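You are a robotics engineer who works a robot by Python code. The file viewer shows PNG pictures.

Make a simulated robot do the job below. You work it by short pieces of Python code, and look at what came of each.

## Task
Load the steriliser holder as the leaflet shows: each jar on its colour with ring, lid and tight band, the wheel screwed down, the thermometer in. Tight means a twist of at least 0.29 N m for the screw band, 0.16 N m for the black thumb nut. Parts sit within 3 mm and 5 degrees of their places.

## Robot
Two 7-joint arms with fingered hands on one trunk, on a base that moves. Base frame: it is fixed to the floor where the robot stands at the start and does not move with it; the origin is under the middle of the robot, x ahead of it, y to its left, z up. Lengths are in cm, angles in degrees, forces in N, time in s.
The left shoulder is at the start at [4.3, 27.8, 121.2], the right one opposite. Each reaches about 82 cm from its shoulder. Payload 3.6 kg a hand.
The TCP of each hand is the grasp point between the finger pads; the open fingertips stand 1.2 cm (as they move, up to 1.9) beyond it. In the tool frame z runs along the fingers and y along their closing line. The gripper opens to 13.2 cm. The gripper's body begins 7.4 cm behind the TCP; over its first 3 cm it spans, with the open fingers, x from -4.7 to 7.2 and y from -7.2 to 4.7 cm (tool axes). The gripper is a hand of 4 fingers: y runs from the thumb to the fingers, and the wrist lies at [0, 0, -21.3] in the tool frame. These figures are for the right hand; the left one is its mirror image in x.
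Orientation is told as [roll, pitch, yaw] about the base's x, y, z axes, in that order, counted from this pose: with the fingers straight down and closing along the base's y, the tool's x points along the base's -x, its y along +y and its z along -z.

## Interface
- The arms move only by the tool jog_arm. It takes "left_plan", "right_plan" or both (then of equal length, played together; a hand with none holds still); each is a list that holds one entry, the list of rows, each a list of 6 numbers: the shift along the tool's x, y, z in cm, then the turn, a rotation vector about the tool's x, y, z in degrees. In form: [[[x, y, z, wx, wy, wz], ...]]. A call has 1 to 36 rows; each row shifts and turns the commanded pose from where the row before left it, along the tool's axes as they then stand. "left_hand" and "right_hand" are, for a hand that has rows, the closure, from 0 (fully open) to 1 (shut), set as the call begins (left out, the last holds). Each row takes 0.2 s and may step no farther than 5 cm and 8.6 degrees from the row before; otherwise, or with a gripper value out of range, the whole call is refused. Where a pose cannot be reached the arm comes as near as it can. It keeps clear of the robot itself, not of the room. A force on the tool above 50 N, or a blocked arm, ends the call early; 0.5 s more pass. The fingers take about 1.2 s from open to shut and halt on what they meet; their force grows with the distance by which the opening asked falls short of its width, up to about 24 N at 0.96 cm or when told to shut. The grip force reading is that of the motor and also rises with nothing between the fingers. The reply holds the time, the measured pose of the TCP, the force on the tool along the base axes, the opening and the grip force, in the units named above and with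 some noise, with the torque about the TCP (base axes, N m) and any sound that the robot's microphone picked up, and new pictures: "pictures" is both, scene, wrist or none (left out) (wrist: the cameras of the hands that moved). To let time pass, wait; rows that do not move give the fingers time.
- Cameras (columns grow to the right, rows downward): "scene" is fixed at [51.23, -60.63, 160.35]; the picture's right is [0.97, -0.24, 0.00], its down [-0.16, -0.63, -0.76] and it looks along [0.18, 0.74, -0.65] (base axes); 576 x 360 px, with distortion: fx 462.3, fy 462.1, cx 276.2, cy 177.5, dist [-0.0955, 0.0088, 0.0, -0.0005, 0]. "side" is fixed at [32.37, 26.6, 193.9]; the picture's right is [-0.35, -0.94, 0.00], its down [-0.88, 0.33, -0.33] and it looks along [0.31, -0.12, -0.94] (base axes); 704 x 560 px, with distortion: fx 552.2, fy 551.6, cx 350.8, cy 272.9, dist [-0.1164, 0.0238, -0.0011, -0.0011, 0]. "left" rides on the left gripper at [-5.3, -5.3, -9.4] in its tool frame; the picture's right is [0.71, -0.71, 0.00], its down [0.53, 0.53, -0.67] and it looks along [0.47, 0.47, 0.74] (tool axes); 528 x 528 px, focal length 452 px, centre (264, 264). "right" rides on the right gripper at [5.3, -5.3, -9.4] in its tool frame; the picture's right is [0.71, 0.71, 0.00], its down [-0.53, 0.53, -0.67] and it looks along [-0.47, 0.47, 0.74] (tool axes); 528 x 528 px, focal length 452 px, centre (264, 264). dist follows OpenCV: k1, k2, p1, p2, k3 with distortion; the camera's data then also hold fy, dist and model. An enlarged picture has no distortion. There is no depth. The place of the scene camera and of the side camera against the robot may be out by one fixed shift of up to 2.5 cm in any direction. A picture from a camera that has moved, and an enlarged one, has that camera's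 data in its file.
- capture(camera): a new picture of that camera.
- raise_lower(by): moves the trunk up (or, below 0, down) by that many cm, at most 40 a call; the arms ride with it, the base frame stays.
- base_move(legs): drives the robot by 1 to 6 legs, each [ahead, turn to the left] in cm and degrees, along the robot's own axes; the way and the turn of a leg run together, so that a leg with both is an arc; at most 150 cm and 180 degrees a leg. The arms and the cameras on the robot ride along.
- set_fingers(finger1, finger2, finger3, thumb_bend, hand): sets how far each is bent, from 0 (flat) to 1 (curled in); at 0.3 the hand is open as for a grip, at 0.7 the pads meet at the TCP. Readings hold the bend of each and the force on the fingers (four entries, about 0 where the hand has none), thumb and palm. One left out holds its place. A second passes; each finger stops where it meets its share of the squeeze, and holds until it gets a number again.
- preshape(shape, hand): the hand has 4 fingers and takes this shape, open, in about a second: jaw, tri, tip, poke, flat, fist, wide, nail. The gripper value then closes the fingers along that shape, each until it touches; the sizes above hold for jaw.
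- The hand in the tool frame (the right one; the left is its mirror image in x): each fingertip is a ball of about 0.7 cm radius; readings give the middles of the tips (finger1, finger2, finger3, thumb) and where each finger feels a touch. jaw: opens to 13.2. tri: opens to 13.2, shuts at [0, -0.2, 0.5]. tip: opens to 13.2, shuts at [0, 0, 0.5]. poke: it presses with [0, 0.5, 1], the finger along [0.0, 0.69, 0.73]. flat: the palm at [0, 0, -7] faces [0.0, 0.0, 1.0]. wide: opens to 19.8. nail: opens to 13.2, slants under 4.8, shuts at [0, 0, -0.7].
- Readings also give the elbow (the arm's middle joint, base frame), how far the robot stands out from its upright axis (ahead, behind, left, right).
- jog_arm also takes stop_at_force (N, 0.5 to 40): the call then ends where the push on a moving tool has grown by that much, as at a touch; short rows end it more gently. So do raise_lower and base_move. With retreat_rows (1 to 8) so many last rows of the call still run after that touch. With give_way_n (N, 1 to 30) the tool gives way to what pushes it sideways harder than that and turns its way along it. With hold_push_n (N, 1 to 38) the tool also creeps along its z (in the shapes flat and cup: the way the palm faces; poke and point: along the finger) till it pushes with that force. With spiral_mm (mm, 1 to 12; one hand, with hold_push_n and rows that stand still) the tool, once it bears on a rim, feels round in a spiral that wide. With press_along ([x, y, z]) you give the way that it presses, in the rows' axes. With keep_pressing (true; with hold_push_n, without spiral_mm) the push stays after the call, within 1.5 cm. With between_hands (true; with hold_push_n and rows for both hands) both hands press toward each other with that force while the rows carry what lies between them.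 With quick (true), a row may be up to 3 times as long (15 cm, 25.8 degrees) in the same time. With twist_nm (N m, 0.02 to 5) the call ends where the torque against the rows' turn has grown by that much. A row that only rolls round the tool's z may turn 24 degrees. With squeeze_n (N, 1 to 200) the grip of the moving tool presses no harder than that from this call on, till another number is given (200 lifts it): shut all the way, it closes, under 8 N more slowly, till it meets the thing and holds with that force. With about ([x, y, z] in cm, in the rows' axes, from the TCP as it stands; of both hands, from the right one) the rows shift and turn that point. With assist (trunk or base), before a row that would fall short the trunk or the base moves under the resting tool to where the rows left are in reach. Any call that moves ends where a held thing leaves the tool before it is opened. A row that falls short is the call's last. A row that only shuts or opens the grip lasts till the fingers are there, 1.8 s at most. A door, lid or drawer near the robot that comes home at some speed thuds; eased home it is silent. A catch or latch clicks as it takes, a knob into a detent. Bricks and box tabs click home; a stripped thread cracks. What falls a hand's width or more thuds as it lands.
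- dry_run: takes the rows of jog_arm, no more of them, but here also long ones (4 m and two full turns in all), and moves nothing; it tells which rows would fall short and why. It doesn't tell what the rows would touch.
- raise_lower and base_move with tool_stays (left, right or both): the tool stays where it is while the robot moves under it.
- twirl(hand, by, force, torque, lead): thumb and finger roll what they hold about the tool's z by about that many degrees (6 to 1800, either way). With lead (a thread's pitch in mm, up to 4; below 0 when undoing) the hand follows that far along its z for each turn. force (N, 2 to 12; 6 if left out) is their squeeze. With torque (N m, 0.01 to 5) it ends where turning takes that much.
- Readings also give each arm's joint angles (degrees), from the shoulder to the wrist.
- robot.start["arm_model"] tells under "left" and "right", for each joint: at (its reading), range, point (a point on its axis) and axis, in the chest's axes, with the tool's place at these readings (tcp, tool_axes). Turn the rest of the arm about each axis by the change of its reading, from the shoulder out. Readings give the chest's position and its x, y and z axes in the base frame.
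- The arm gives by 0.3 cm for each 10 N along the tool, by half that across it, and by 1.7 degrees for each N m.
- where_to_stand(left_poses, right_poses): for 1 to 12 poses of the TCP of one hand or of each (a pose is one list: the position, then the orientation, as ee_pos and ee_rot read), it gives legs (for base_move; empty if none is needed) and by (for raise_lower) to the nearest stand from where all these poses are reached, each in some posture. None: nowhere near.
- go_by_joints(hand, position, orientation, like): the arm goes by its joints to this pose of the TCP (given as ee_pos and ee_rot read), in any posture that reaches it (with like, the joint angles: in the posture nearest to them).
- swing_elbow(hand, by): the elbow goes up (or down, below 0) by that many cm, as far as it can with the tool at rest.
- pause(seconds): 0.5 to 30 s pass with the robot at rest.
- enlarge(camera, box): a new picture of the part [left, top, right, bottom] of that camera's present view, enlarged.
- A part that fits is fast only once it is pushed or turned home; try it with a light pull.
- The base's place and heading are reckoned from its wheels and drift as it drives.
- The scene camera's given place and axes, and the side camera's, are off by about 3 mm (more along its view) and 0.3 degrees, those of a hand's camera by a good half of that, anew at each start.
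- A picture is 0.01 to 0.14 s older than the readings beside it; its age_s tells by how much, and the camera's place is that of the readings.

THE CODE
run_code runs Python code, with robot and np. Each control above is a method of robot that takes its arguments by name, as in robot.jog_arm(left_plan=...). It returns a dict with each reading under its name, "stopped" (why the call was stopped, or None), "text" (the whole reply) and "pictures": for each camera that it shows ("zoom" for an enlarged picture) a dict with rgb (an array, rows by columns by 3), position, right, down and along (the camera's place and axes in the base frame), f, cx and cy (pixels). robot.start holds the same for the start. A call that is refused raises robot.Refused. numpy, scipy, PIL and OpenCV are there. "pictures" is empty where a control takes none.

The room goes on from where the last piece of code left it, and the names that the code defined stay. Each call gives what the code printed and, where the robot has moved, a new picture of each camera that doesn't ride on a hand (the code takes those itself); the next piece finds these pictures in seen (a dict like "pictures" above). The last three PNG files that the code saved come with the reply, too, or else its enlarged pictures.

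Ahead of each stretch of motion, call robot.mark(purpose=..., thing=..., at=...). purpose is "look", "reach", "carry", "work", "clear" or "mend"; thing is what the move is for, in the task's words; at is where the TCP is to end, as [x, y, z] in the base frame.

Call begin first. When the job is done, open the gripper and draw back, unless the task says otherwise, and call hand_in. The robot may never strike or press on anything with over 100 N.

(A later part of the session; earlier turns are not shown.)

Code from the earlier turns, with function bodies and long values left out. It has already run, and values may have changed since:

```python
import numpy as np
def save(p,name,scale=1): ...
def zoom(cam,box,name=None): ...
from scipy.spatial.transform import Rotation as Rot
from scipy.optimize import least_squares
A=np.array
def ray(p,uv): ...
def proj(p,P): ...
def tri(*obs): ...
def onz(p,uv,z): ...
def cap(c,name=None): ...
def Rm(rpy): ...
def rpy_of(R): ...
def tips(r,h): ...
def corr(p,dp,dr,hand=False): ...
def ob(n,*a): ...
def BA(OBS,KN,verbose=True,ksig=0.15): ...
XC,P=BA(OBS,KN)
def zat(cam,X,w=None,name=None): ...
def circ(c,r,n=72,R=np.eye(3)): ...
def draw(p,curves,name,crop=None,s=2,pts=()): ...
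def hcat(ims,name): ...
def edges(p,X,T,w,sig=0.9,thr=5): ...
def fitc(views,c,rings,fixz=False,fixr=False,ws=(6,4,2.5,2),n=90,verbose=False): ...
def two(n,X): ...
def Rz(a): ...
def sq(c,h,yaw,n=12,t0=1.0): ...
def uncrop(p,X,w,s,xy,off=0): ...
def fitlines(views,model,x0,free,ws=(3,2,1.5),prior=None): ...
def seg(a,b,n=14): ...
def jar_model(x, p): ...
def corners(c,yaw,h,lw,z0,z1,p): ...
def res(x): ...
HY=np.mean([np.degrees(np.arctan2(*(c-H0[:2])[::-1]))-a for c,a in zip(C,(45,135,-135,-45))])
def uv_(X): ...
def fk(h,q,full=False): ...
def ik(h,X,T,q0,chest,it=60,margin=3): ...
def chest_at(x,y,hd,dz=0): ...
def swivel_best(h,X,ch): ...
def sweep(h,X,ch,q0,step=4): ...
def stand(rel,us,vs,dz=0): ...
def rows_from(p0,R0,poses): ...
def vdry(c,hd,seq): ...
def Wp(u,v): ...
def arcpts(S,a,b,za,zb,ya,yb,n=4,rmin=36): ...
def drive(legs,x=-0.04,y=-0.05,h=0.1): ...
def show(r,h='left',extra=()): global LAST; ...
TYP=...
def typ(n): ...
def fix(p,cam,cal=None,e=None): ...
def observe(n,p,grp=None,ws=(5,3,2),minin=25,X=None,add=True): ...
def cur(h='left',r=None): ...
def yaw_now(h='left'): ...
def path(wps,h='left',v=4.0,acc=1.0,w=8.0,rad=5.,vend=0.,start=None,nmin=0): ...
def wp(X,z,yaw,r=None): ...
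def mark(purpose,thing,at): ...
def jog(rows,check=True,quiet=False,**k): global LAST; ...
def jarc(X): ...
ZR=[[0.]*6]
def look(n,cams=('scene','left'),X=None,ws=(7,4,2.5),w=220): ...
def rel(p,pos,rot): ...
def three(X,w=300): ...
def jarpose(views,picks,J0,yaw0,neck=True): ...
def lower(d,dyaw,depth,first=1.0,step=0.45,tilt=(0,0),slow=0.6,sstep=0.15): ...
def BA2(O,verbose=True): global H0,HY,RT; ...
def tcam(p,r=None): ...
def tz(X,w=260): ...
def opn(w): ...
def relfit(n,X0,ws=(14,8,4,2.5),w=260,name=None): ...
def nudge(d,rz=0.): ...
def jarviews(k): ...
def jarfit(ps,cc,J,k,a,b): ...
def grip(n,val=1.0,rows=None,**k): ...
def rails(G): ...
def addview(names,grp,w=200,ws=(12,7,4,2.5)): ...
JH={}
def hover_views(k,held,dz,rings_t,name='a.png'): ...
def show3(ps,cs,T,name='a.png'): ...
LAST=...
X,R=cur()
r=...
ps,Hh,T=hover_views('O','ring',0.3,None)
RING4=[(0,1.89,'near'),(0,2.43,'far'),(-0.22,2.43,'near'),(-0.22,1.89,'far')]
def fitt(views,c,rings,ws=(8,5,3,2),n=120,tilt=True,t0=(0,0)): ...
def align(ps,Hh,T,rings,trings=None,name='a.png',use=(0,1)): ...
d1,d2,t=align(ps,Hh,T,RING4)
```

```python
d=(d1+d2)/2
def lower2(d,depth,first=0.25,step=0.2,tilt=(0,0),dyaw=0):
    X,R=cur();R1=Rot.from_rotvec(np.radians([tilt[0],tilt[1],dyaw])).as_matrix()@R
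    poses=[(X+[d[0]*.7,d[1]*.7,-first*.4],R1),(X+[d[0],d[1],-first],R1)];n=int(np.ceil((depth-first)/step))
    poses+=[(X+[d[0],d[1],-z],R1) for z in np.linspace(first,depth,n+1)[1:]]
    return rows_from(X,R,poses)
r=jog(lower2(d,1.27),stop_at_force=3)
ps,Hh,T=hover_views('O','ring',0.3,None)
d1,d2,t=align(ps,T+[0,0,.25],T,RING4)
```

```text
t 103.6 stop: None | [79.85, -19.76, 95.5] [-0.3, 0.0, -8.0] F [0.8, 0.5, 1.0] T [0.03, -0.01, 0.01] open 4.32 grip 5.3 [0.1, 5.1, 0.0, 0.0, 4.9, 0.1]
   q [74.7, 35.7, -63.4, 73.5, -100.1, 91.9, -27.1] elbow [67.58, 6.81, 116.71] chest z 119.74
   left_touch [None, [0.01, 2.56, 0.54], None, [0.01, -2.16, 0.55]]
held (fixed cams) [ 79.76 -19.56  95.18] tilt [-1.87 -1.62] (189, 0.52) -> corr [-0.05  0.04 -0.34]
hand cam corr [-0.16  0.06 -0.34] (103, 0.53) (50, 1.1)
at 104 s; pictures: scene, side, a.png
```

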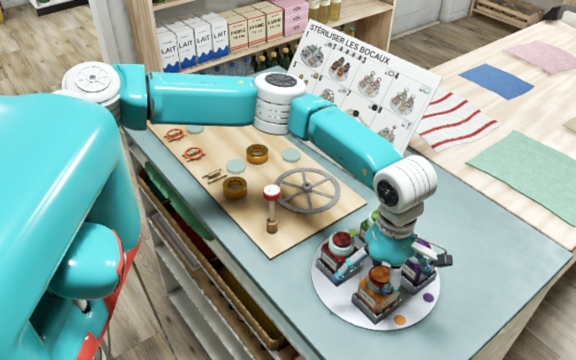

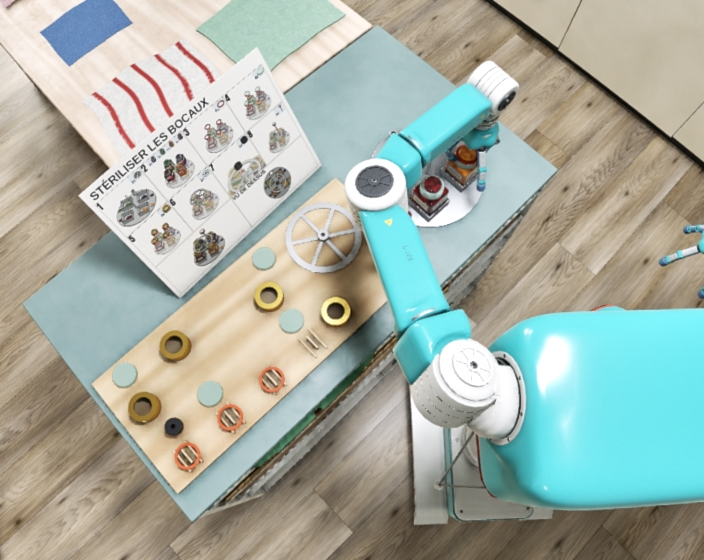

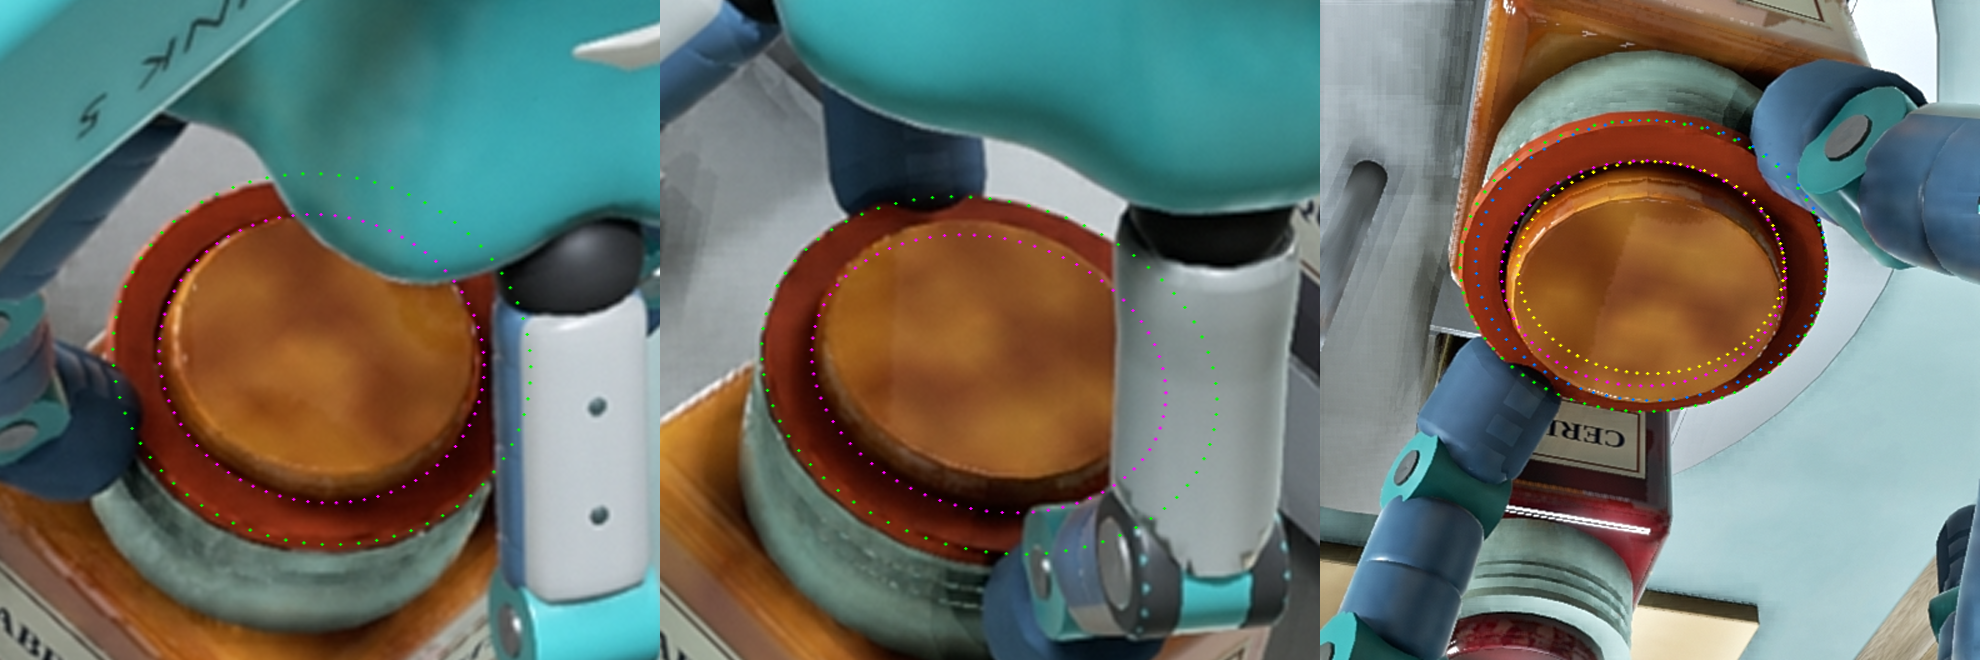

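```python
X,R=cur();G=P['ring2'];yr=HY+8
mark('reach','second ring',G+[0,0,.3])
rows=ZR*2+path([wp(X,103,yaw_now(),3.5),wp(Wp(70,-12),103,HY-8,12),wp(G,95,yr,4),wp(G,G[2]+1.0,yr)])
r=jog(rows,left_hand=0.53)
def check_ring(k,name='b.png'):
    ps=[zat('side',JH[k]),zat('scene',JH[k])];c,t,q=fitt(ps,JH[k]+[0,0,.22],RING4[:1]+RING4[1:3],ws=(4,3,2));print('ring on',k,c-JH[k],'tilt',t,q)
    hcat([draw(p,[circ(c,2.43)],None,(JH[k],110),3) for p in ps],name);return c
check_ring('O')
c,c2,p,im=relfit('ring2',G,w=300,name='a.png')
```

```text
t 110.1 stop: None | [52.18, 33.76, 89.09] [0.3, 0.2, 29.8] F [0.6, -0.3, 0.8] T [-0.02, 0.0, 0.01] open 6.16 grip 0.3 [0.0, 0.0, 0.0, 0.1, 0.1, 0.1]
   q [27.5, 130.4, -93.8, 129.6, -86.0, 22.8, -38.1] elbow [40.86, 35.05, 137.15] chest z 119.86
ring on O [ 0.08 -0.01  0.28] tilt [-0.33 -0.12] (325, 0.27)
   ring2 in tool: z given [ 0.08 -0.2   1.18] (71, 0.44)  z free [ 0.06 -0.22  1.13] (78, 0.34)  world [52.2  33.55 87.91]
at 110 s; pictures: scene, side, b.png, a.png
```

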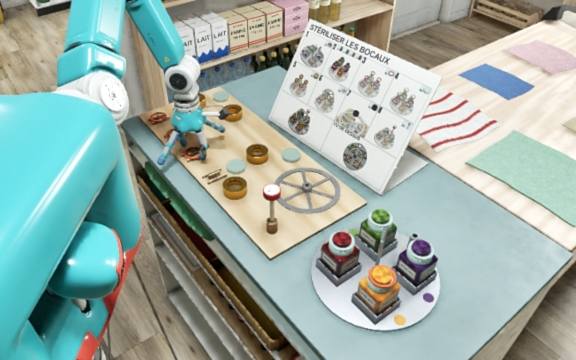

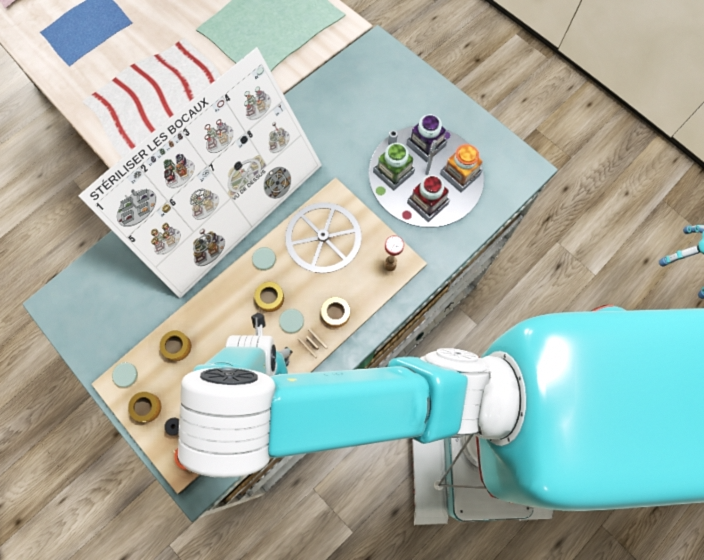

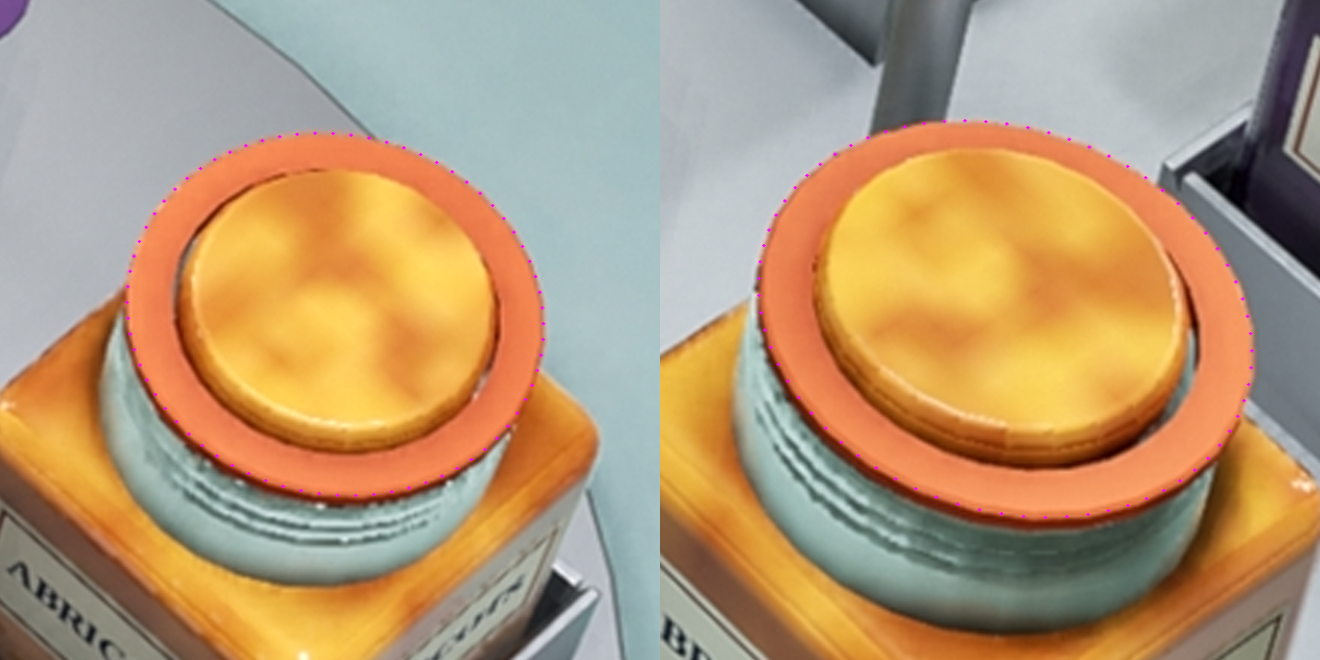

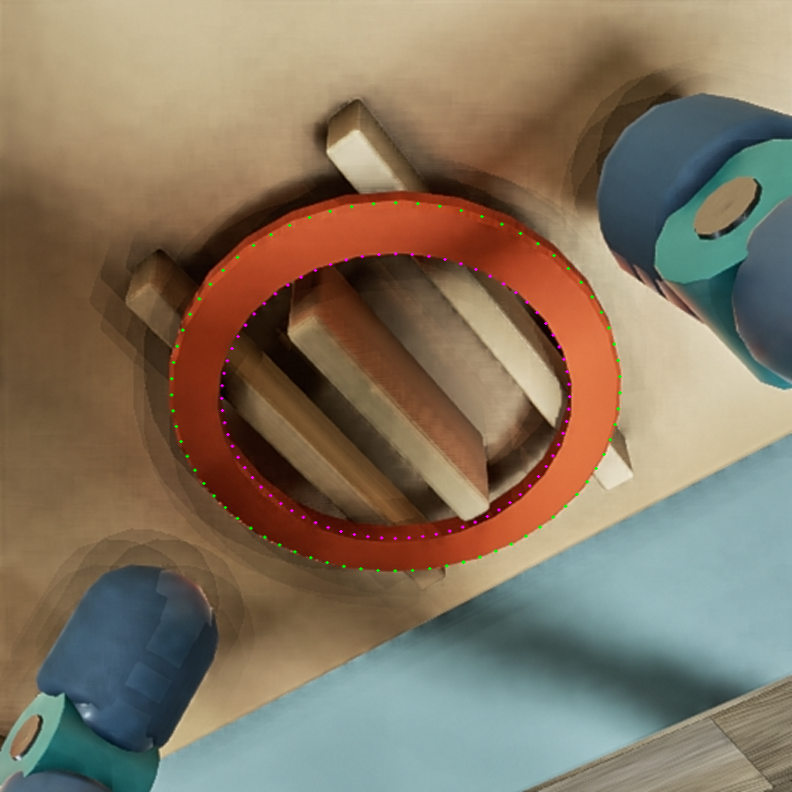

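```python
def settle_on(c2,ref):
    X,R=cur();d=R.T@(c2-X)-A(ref)
    return jog([[float(d[0]*.7),float(d[1]*.7),float(d[2]*.35),0,0,0],[float(d[0]*.3),float(d[1]*.3),float(d[2]*.4),0,0,0],[0,0,float(d[2]*.25),0,0,0]],check=False)
def gentle(wps,lift=(0.1,0.2,0.35,0.55),**k):
    X,R=cur();rows=[[0,0,-float(z),0,0,0] for z in lift]
    return rows+path(wps,start=(X-R[:,2]*sum(lift),R),**k)
settle_on(c2,[-0.04,0,0.28])
c,c2,p,im=relfit('ring2',G,w=300)
X,R=cur();assert abs((R.T@(c2-X))[2]-0.28)<0.1
r=grip(5)
X,R=cur()
mark('carry','second ring',JH['G']+[0,0,.55])
r=jog(gentle([wp(X,93,yaw_now(),2.5),wp(Wp(73,-12),102,HY-14,10),wp(JH['G'],102.5,HY-30,4),wp(JH['G'],96.8,HY-30)],v=3.4,acc=0.6))
assert r['stopped'] is None
ps,Hh,T=hover_views('G','ring',0.3,None)
d1,d2,t=align(ps,Hh,T,RING4)
```

```text
t 111.0 stop: None | [52.36, 33.46, 88.14] [0.3, 0.2, 29.8] F [0.6, 0.0, -0.6] T [-0.01, 0.0, 0.0] open 6.16 grip 0.0 [0.1, 0.1, 0.0, 0.0, 0.0, 0.0]
   q [26.6, 128.6, -93.7, 129.3, -89.4, 21.9, -34.4] elbow [41.43, 35.6, 136.45] chest z 119.86
   ring2 in tool: z given [-0.09 -0.05  0.23] (80, 0.58)  z free [-0.08 -0.04  0.25] (80, 0.49)  world [52.46 33.46 87.91]
t 112.9 stop: None | [52.37, 33.48, 88.15] [0.3, 0.2, 29.9] F [0.3, 0.8, -0.1] T [-0.01, 0.05, -0.01] open 4.31 grip 5.1 [0.0, 4.4, 0.0, 0.0, 3.9, 0.0]
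   q [26.6, 128.7, -93.7, 129.3, -89.4, 21.9, -34.4] elbow [41.43, 35.6, 136.45] chest z 119.86
   left_mean force [0.12, -0.17, 0.37]
   left_touch [None, [0.01, 2.39, 0.51], None, [0.05, -2.27, 0.18]]
   right_mean force [0.04, -0.07, -0.19]
   tips [[-8.41, 0.03, -0.15], [0.07, 2.89, 0.51], [8.53, -0.02, -0.04], [-0.03, -2.71, 0.43]] centre [0.06 0.09]
t 119.1 stop: None | [85.4, -6.08, 96.79] [0.3, 0.0, -8.0] F [-0.3, -0.1, -0.3] T [0.01, 0.04, -0.01] open 4.25 grip 5.0 [0.1, 4.0, 0.0, 0.0, 3.4, 0.0]
   q [68.9, 52.2, -58.9, 76.0, -98.1, 92.5, -41.8] elbow [66.93, 16.11, 117.48] chest z 119.89
   left_touch [None, [-0.02, 2.29, 0.48], None, [0.0, -2.45, 0.03]]
held (fixed cams) [85.35 -6.19 96.82] tilt [-6.68  0.89] (242, 0.27) -> corr [ 0.14  0.09 -1.97]
hand cam corr [ 0.19  0.01 -1.97] (55, 1.0) (105, 0.53)
at 119 s; pictures: scene, side, a.png
```

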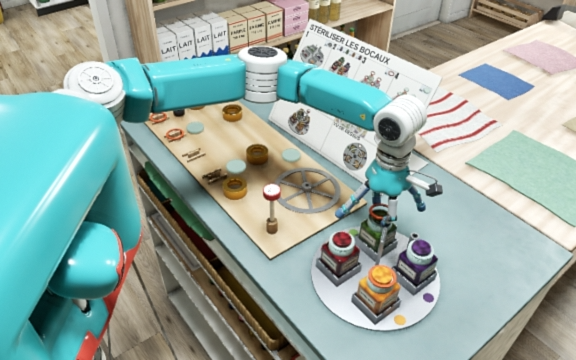

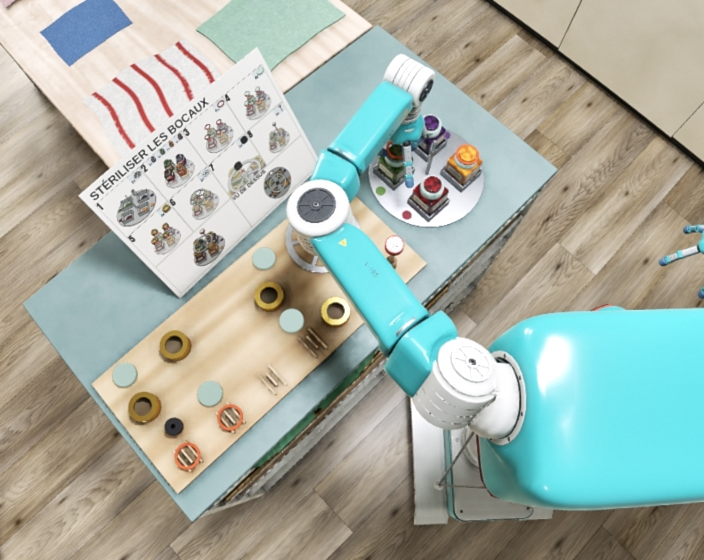

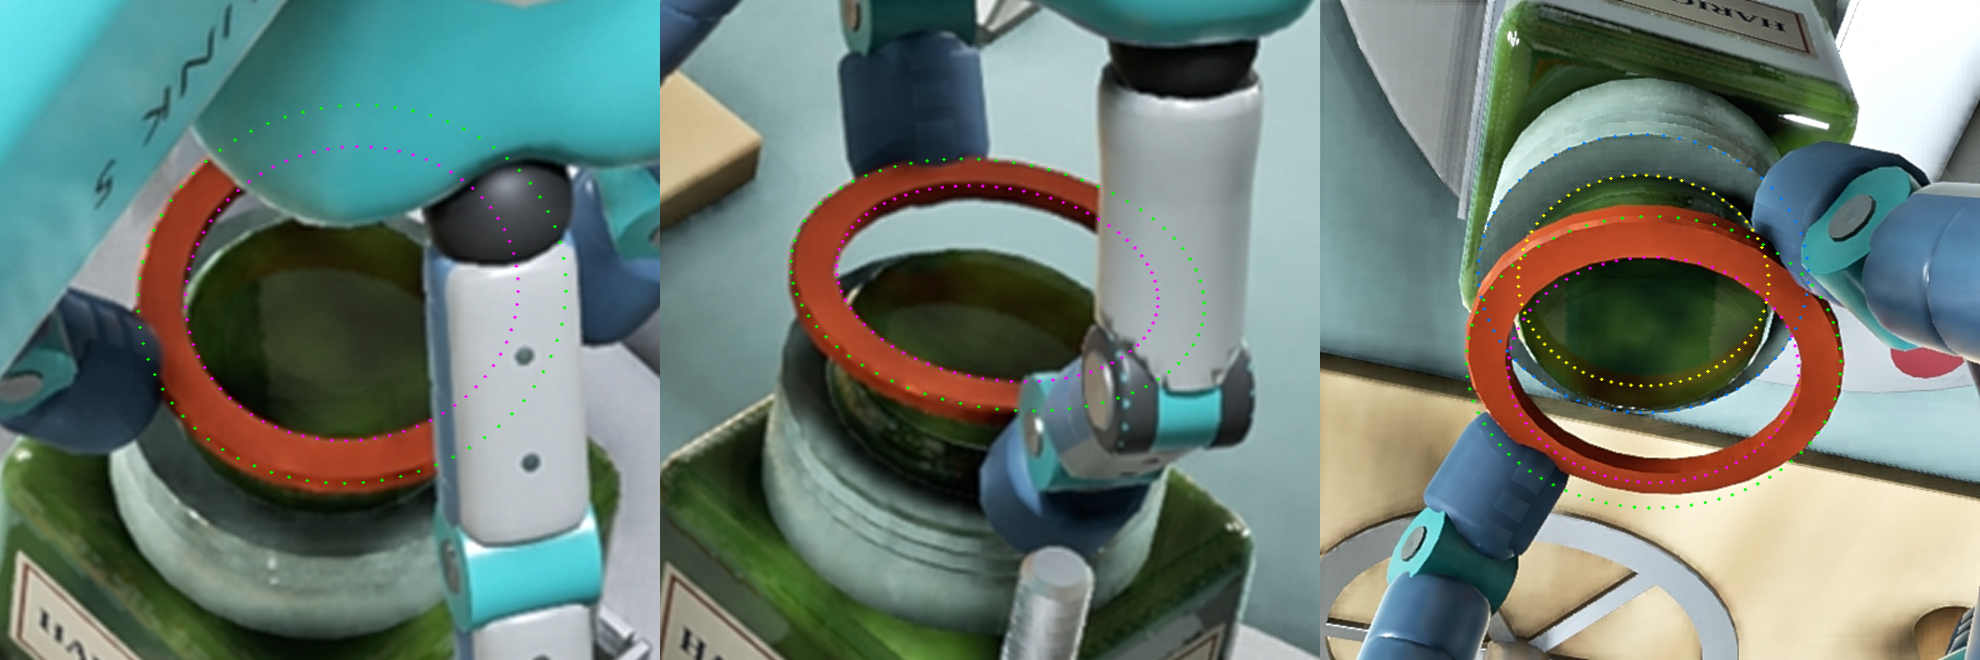

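```python
print(LAST['left_fingertips'])
r=jog(lower2(d1,1.55,first=0.35,step=0.15,tilt=(3,0)),stop_at_force=3);print(r['left_fingertips'])
ps,Hh,T=hover_views('G','ring',0.0,None)
c,t,q=fitt(ps[:2],Hh,RING4,t0=(-3,0),ws=(10,7,5,3,2));print(c-T,t,q)
Rt=Rot.from_rotvec(np.radians([*t,0])).as_matrix();show3(ps,[circ(c,2.43,R=Rt),circ(c,1.89,R=Rt)],T)
```

```text
[[-8.07, -0.11, 0.2], [0.01, 2.76, 0.47], [8.35, 0.01, 0.08], [-0.03, -2.71, 0.43]]
t 121.6 stop: stopped in row 10 (left hand): the force on the tool changed by as much as was asked; the commanded pose now lies on the row's line, as far along as the tool got | [85.41, -6.25, 95.88] [3.0, 0.1, -8.0] F [-0.4, -0.2, 2.5] T [-0.08, -0.04, 0.0] open 4.28 grip 4.9 [0.0, 4.7, 0.1, 0.0, 5.1, 0.0]
   q [69.4, 50.5, -60.7, 74.7, -99.9, 93.2, -41.3] elbow [66.62, 15.3, 117.18] chest z 119.89
   left_touch [None, [-0.04, 2.25, 0.36], None, [0.01, -2.33, 0.27]]
[[-8.07, -0.11, 0.2], [0.01, 2.76, 0.47], [8.35, 0.01, 0.08], [-0.05, -2.67, 0.46]]
[-0.08 -0.15  1.01] [-3.26 -0.49] (236, 0.38)
at 122 s; pictures: scene, side, a.png
```

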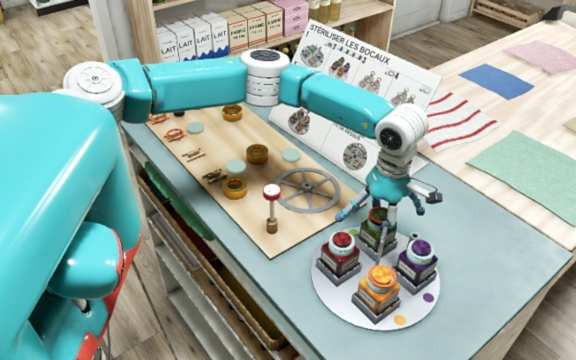

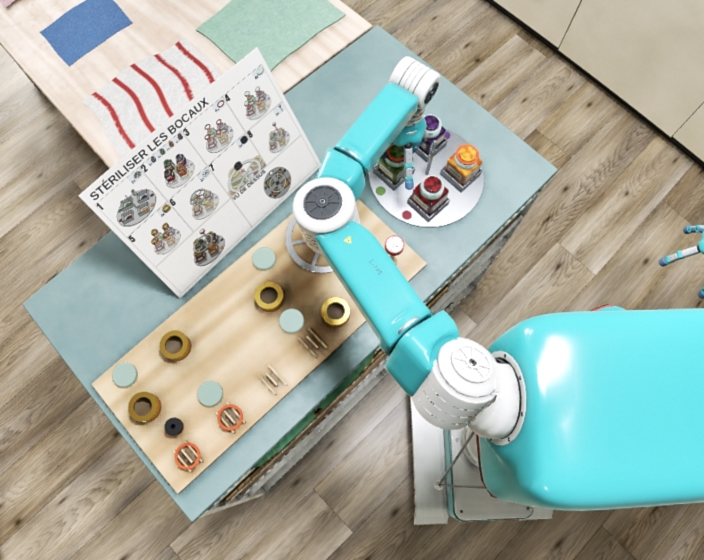

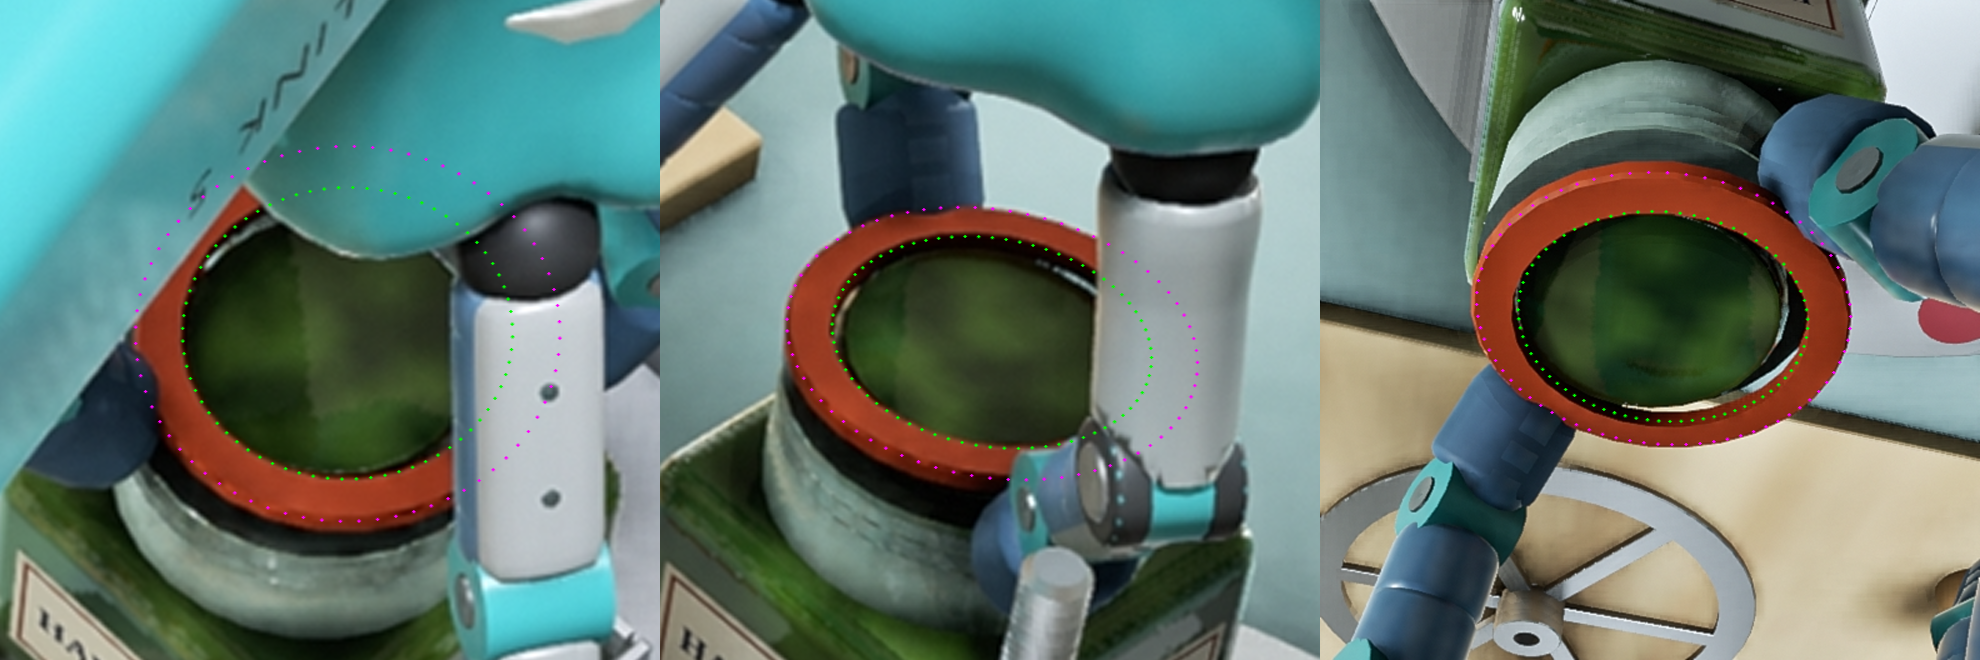

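```python
def shift(d,n=2,**k):
    X,R=cur();v=R.T@A(d,float)/n
    return jog([[float(v[0]),float(v[1]),float(v[2]),0,0,0]]*n,check=False,**k)
r=shift([0.08,0.12,0.04])
ps,Hh,T=hover_views('G','ring',0.0,None)
c,t,q=fitt(ps[:2],c+[.08,.1,0],RING4,t0=(-3,0),ws=(7,5,3,2));print(c-T,t,q)
print('jar',fitc(ps[:2],T,[(-0.15,2.4,'near'),(-1.9,2.39,'near')],fixr=True,fixz=True,ws=(4,3,2))[0]-T)
Rt=Rot.from_rotvec(np.radians([*t,0])).as_matrix();show3(ps,[circ(c,2.43,R=Rt),circ(c,1.89,R=Rt),circ(T+[0,0,.75],1.71)],T)
```

```text
t 122.2 stop: None | [85.61, -5.96, 95.9] [3.0, 0.1, -8.1] F [-1.0, -1.4, 1.9] T [-0.03, 0.02, -0.02] open 4.28 grip 4.8 [0.0, 4.3, 0.1, 0.0, 5.2, 0.0]
   q [69.5, 50.6, -60.7, 74.3, -99.8, 93.2, -41.8] elbow [66.62, 15.3, 117.18] chest z 119.89
   left_touch [None, [-0.02, 2.34, 0.35], None, [-0.02, -2.31, 0.31]]
[0.05 0.01 1.02] [-3.65 -0.12] (241, 0.36)
jar [0.2  0.11 0.  ]
at 122 s; pictures: scene, side, a.png
```

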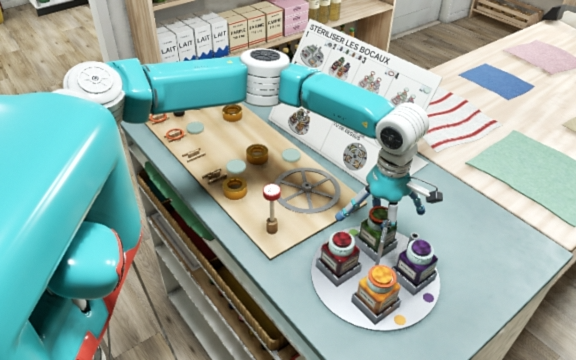

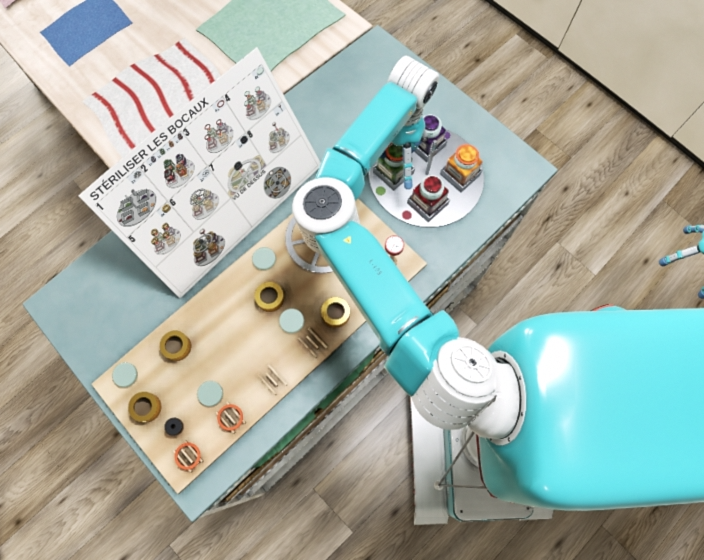

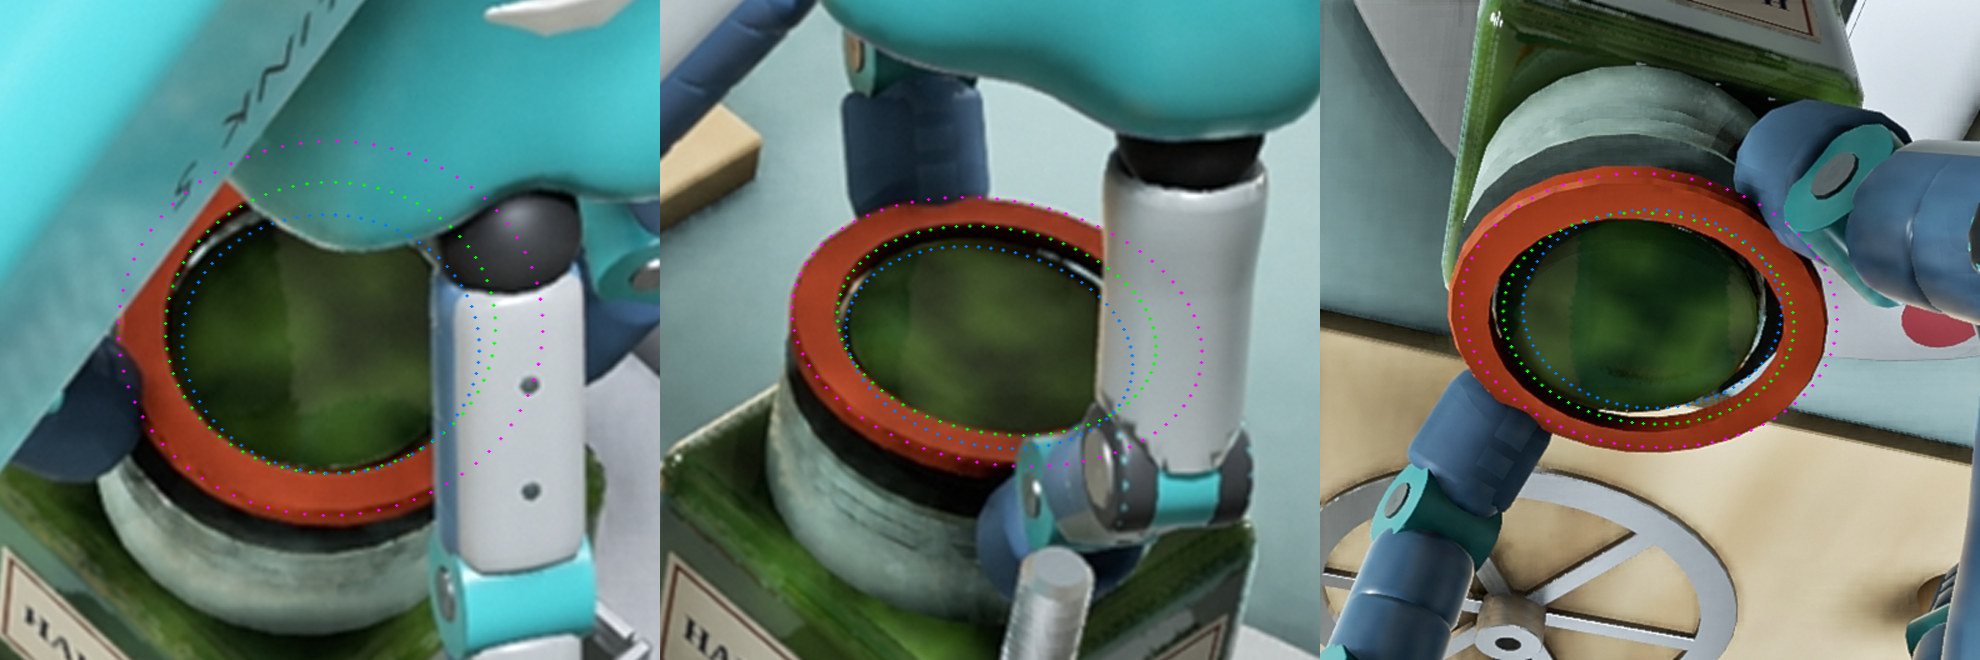

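```python
mark('clear','second ring',cur()[0])
r=jog(ZR*2,check=False,left_hand=0.55)
ps,Hh,T=hover_views('G','ring',0.0,None)
c,t,q=fitt(ps[:2],T+[0.05,0.05,0.28],RING4[:3],ws=(9,7,5,3,2));print(c-T,t,q)
Rt=Rot.from_rotvec(np.radians([*t,0])).as_matrix();show3(ps,[circ(c,2.43,R=Rt),circ(c,1.89,R=Rt)],T)
```

```text
t 123.6 stop: None | [85.62, -5.91, 95.85] [3.0, 0.1, -8.0] F [0.3, 0.6, 0.6] T [0.05, 0.02, -0.05] open 5.91 grip 0.1 [0.0, 0.1, 0.1, 0.0, 0.1, 0.1]
   q [69.4, 50.7, -60.7, 74.4, -99.9, 93.2, -41.7] elbow [66.73, 15.5, 117.26] chest z 119.89
   left_mean force [-0.39, -0.42, 0.91]
   right_mean force [0.12, -0.22, -0.18]
[0.08 0.2  0.28] [-0.17  0.49] (222, 0.25)
at 124 s; pictures: scene, side, a.png
```

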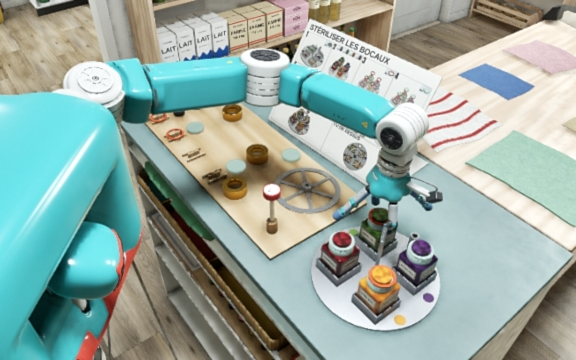

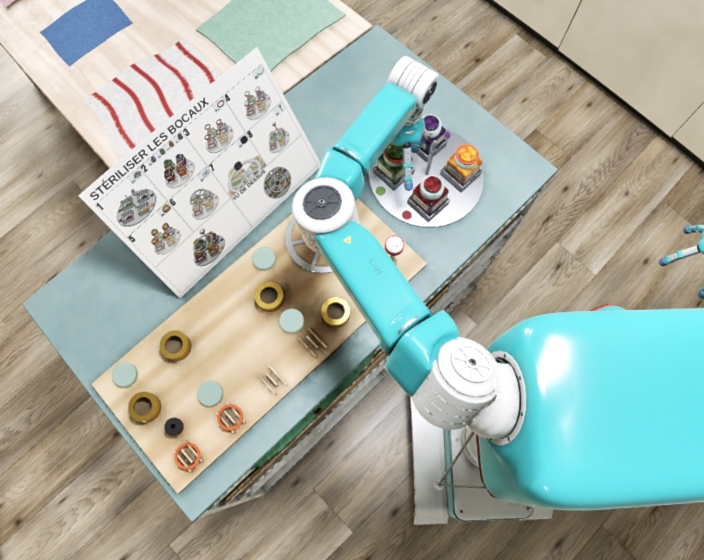

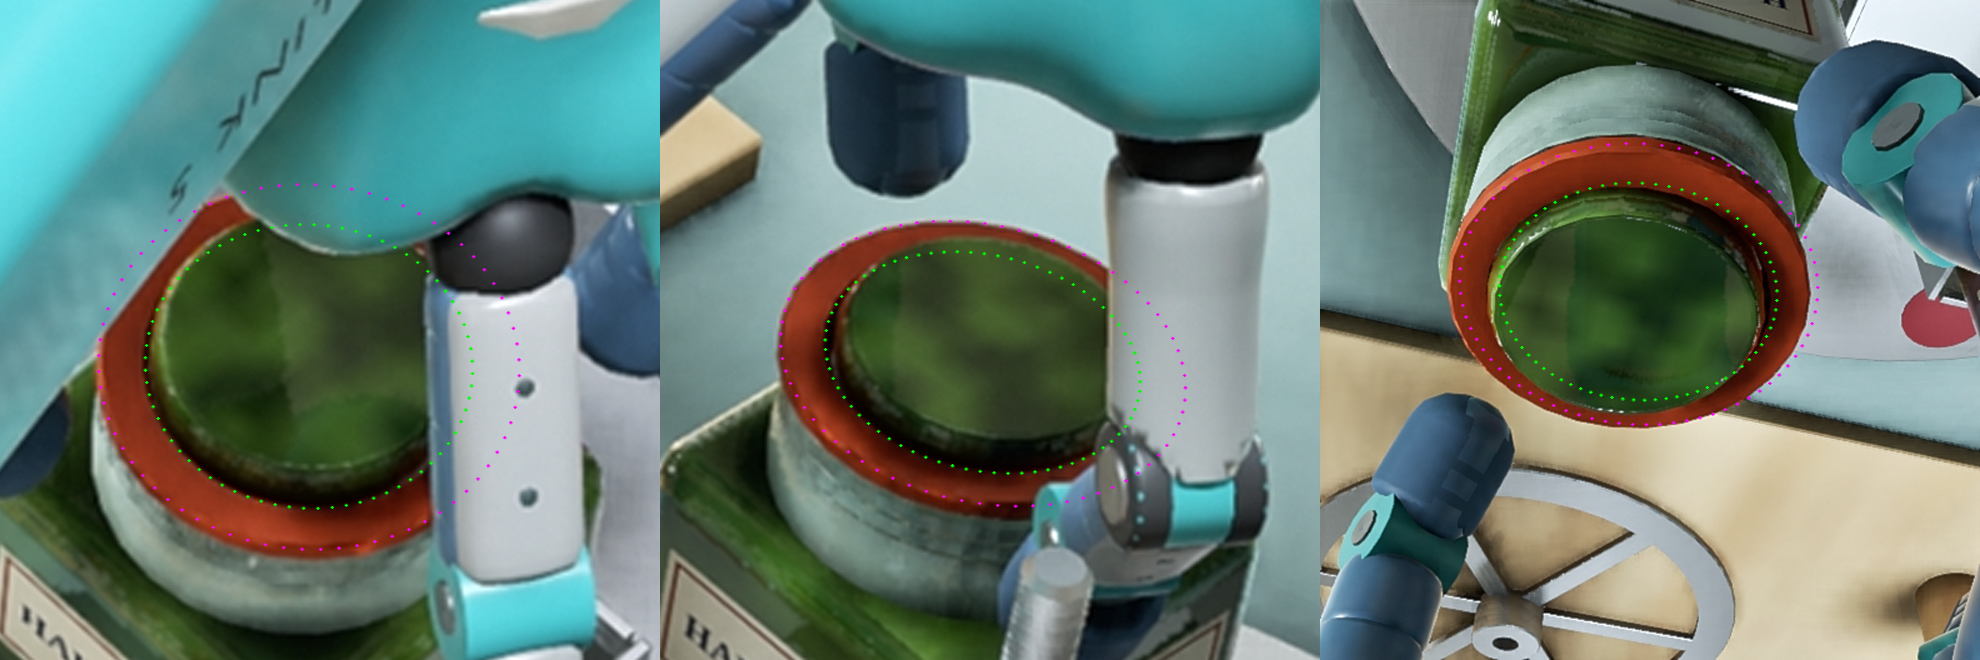

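```python
def coarse(wps,start=None):
    rows=path(wps,start=start,v=14,w=25,acc=20);return rows
def roundtrip(out,back):
    X,R=cur();r1=coarse(out);e=out[-1];r2=coarse(back,start=(A(e[:3]),Rm([0,0,e[3]])))
    t=robot.dry_run(left_plan=[(r1+r2)[:36]])['text'].split('\n')[0];print(len(r1),len(r2),t);return t.startswith('every')
X,R=cur();G=P['ring3'];yr=HY+25
out=[wp(X,102.5,yaw_now(),3.5),wp(Wp(75,-12),102,HY-10,14),wp(Wp(68,14),98,yr-8,8),wp(G,95,yr,3),wp(G,G[2]+1.0,yr)]
back=[wp(G,93,yr,2.5),wp(Wp(71,8),99,yr+8,10),wp(Wp(76,-20),103,HY+50,12),wp(JH['P'],103,HY+60,4),wp(JH['P'],96.8,HY+60)]
assert roundtrip(out,back)
mark('reach','third ring',G+[0,0,.36])
r=jog(path(out),left_hand=0.53)
check_ring('G')
c,c2,p,im=relfit('ring3',G,w=300,name='a.png')
```

```text
7 7 every row is in reach
t 129.0 stop: None | [48.46, 43.26, 89.08] [-0.1, 0.1, 46.3] F [-0.3, 0.4, -0.4] T [-0.03, 0.0, 0.01] open 6.13 grip 0.0 [0.1, 0.0, 0.0, 0.0, 0.0, 0.1]
   q [39.8, 132.6, -115.6, 114.0, -52.8, 22.6, -68.3] elbow [38.06, 35.94, 136.25] chest z 119.86
ring on G [0.08 0.2  0.27] tilt [-0.09  0.45] (309, 0.26)
   ring3 in tool: z given [0.17 0.02 1.16] (65, 0.49)  z free [ 0.13 -0.    1.09] (80, 0.48)  world [48.32 43.15 87.92]
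at 129 s; pictures: scene, side, b.png, a.png
```

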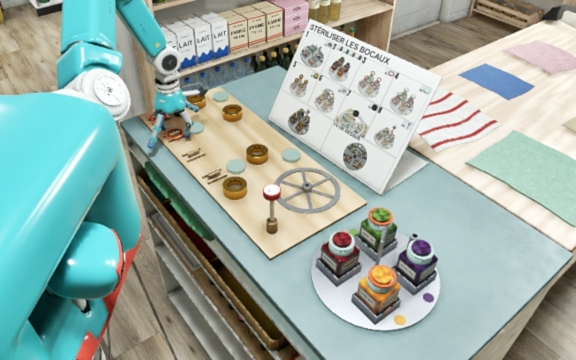

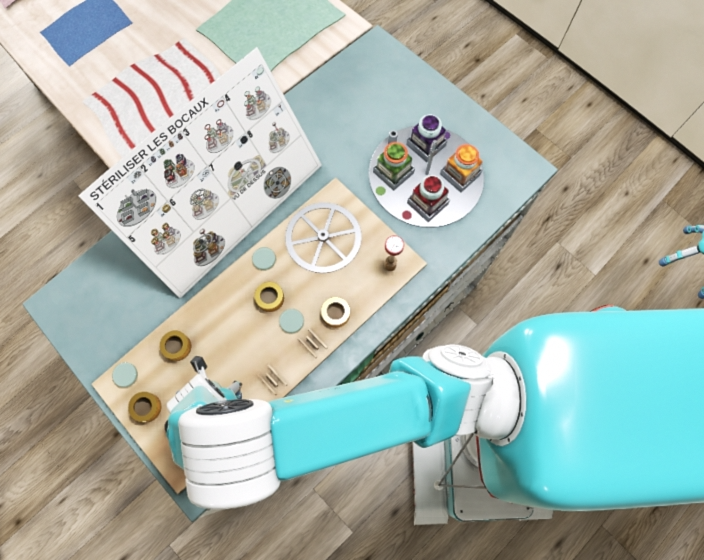

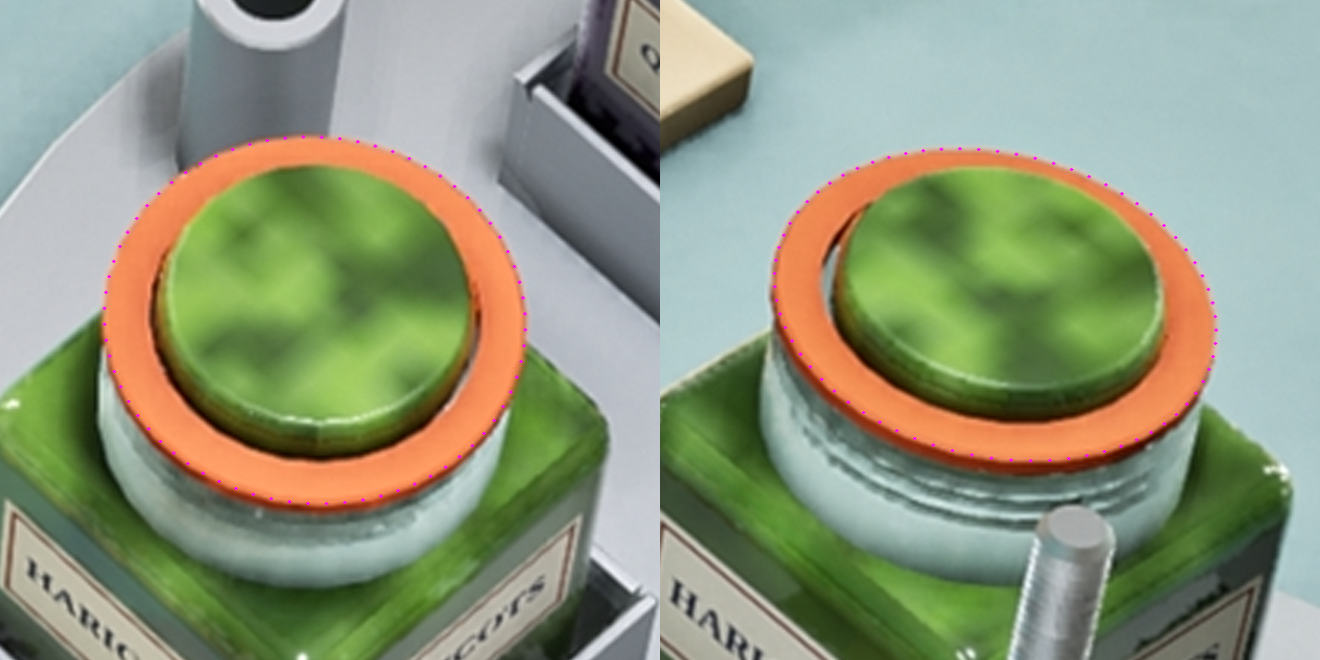

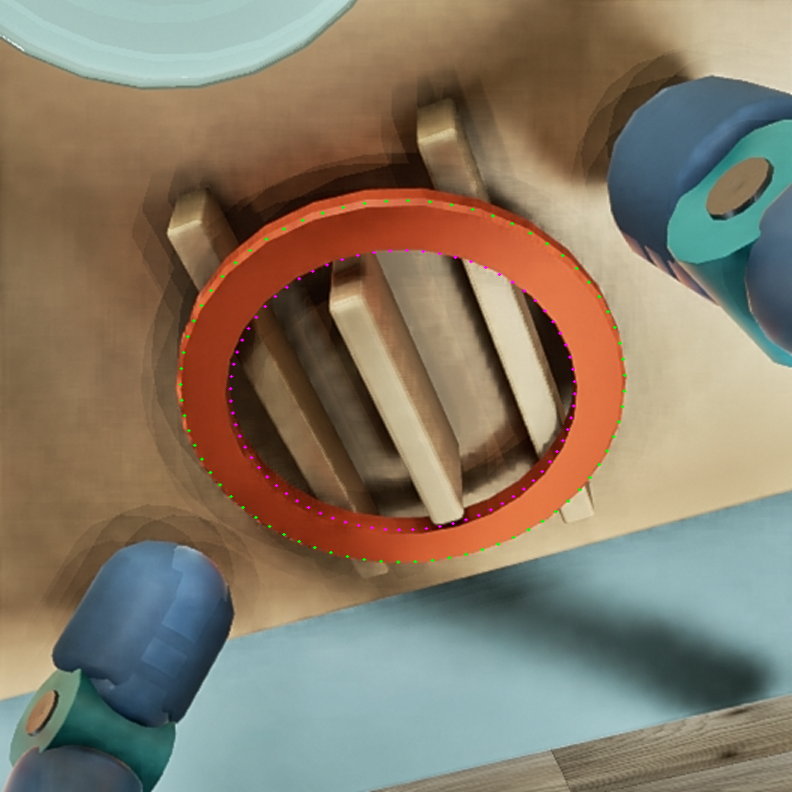

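```python
settle_on(c2,[-0.04,0,0.34])
c,c2,p,im=relfit('ring3',G,w=300)
X,R=cur();assert abs((R.T@(c2-X))[2]-0.34)<0.08
r=grip(5)
X,R=cur();p=tz(G,300);c,t,q=fitt([p],c2,RING4);print(R.T@(c-X),t,q)
draw(p,[circ(c,2.43,R=Rot.from_rotvec(np.radians([*t,0])).as_matrix())],'a.png',None,1.5)
```

```text
t 130.0 stop: None | [48.36, 43.18, 88.38] [0.0, 0.0, 46.4] F [0.5, -0.2, 0.1] T [0.01, 0.0, -0.01] open 6.13 grip 0.0 [0.0, 0.0, 0.1, 0.0, 0.0, 0.1]
   q [39.6, 131.3, -116.4, 113.8, -52.8, 21.0, -68.0] elbow [38.39, 36.01, 135.94] chest z 119.86
   ring3 in tool: z given [0.05 0.05 0.46] (46, 0.56)  z free [-0.05  0.    0.33] (82, 0.35)  world [48.29 43.18 87.92]
t 131.9 stop: None | [48.39, 43.18, 88.38] [-0.1, 0.0, 46.3] F [0.7, 0.5, -0.5] T [0.02, -0.02, 0.02] open 4.31 grip 5.2 [0.0, 5.0, 0.0, 0.0, 5.0, 0.0]
   q [39.6, 131.3, -116.4, 113.8, -52.8, 21.1, -68.0] elbow [38.39, 36.01, 135.94] chest z 119.86
   left_mean force [-0.05, -0.14, 0.11]
   left_touch [None, [0.11, 2.35, 0.51], None, [-0.06, -2.3, 0.53]]
   right_mean force [-0.15, -0.16, 0.13]
   tips [[-8.48, 0.04, 0.05], [0.1, 2.89, 0.49], [8.47, 0.06, 0.08], [-0.02, -2.73, 0.4]] centre [-0.    0.08]
[-0.06 -0.03  0.26] [ 0.06 -0.29] (200, 0.27)
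at 132 s; pictures: scene, side, a.png
```

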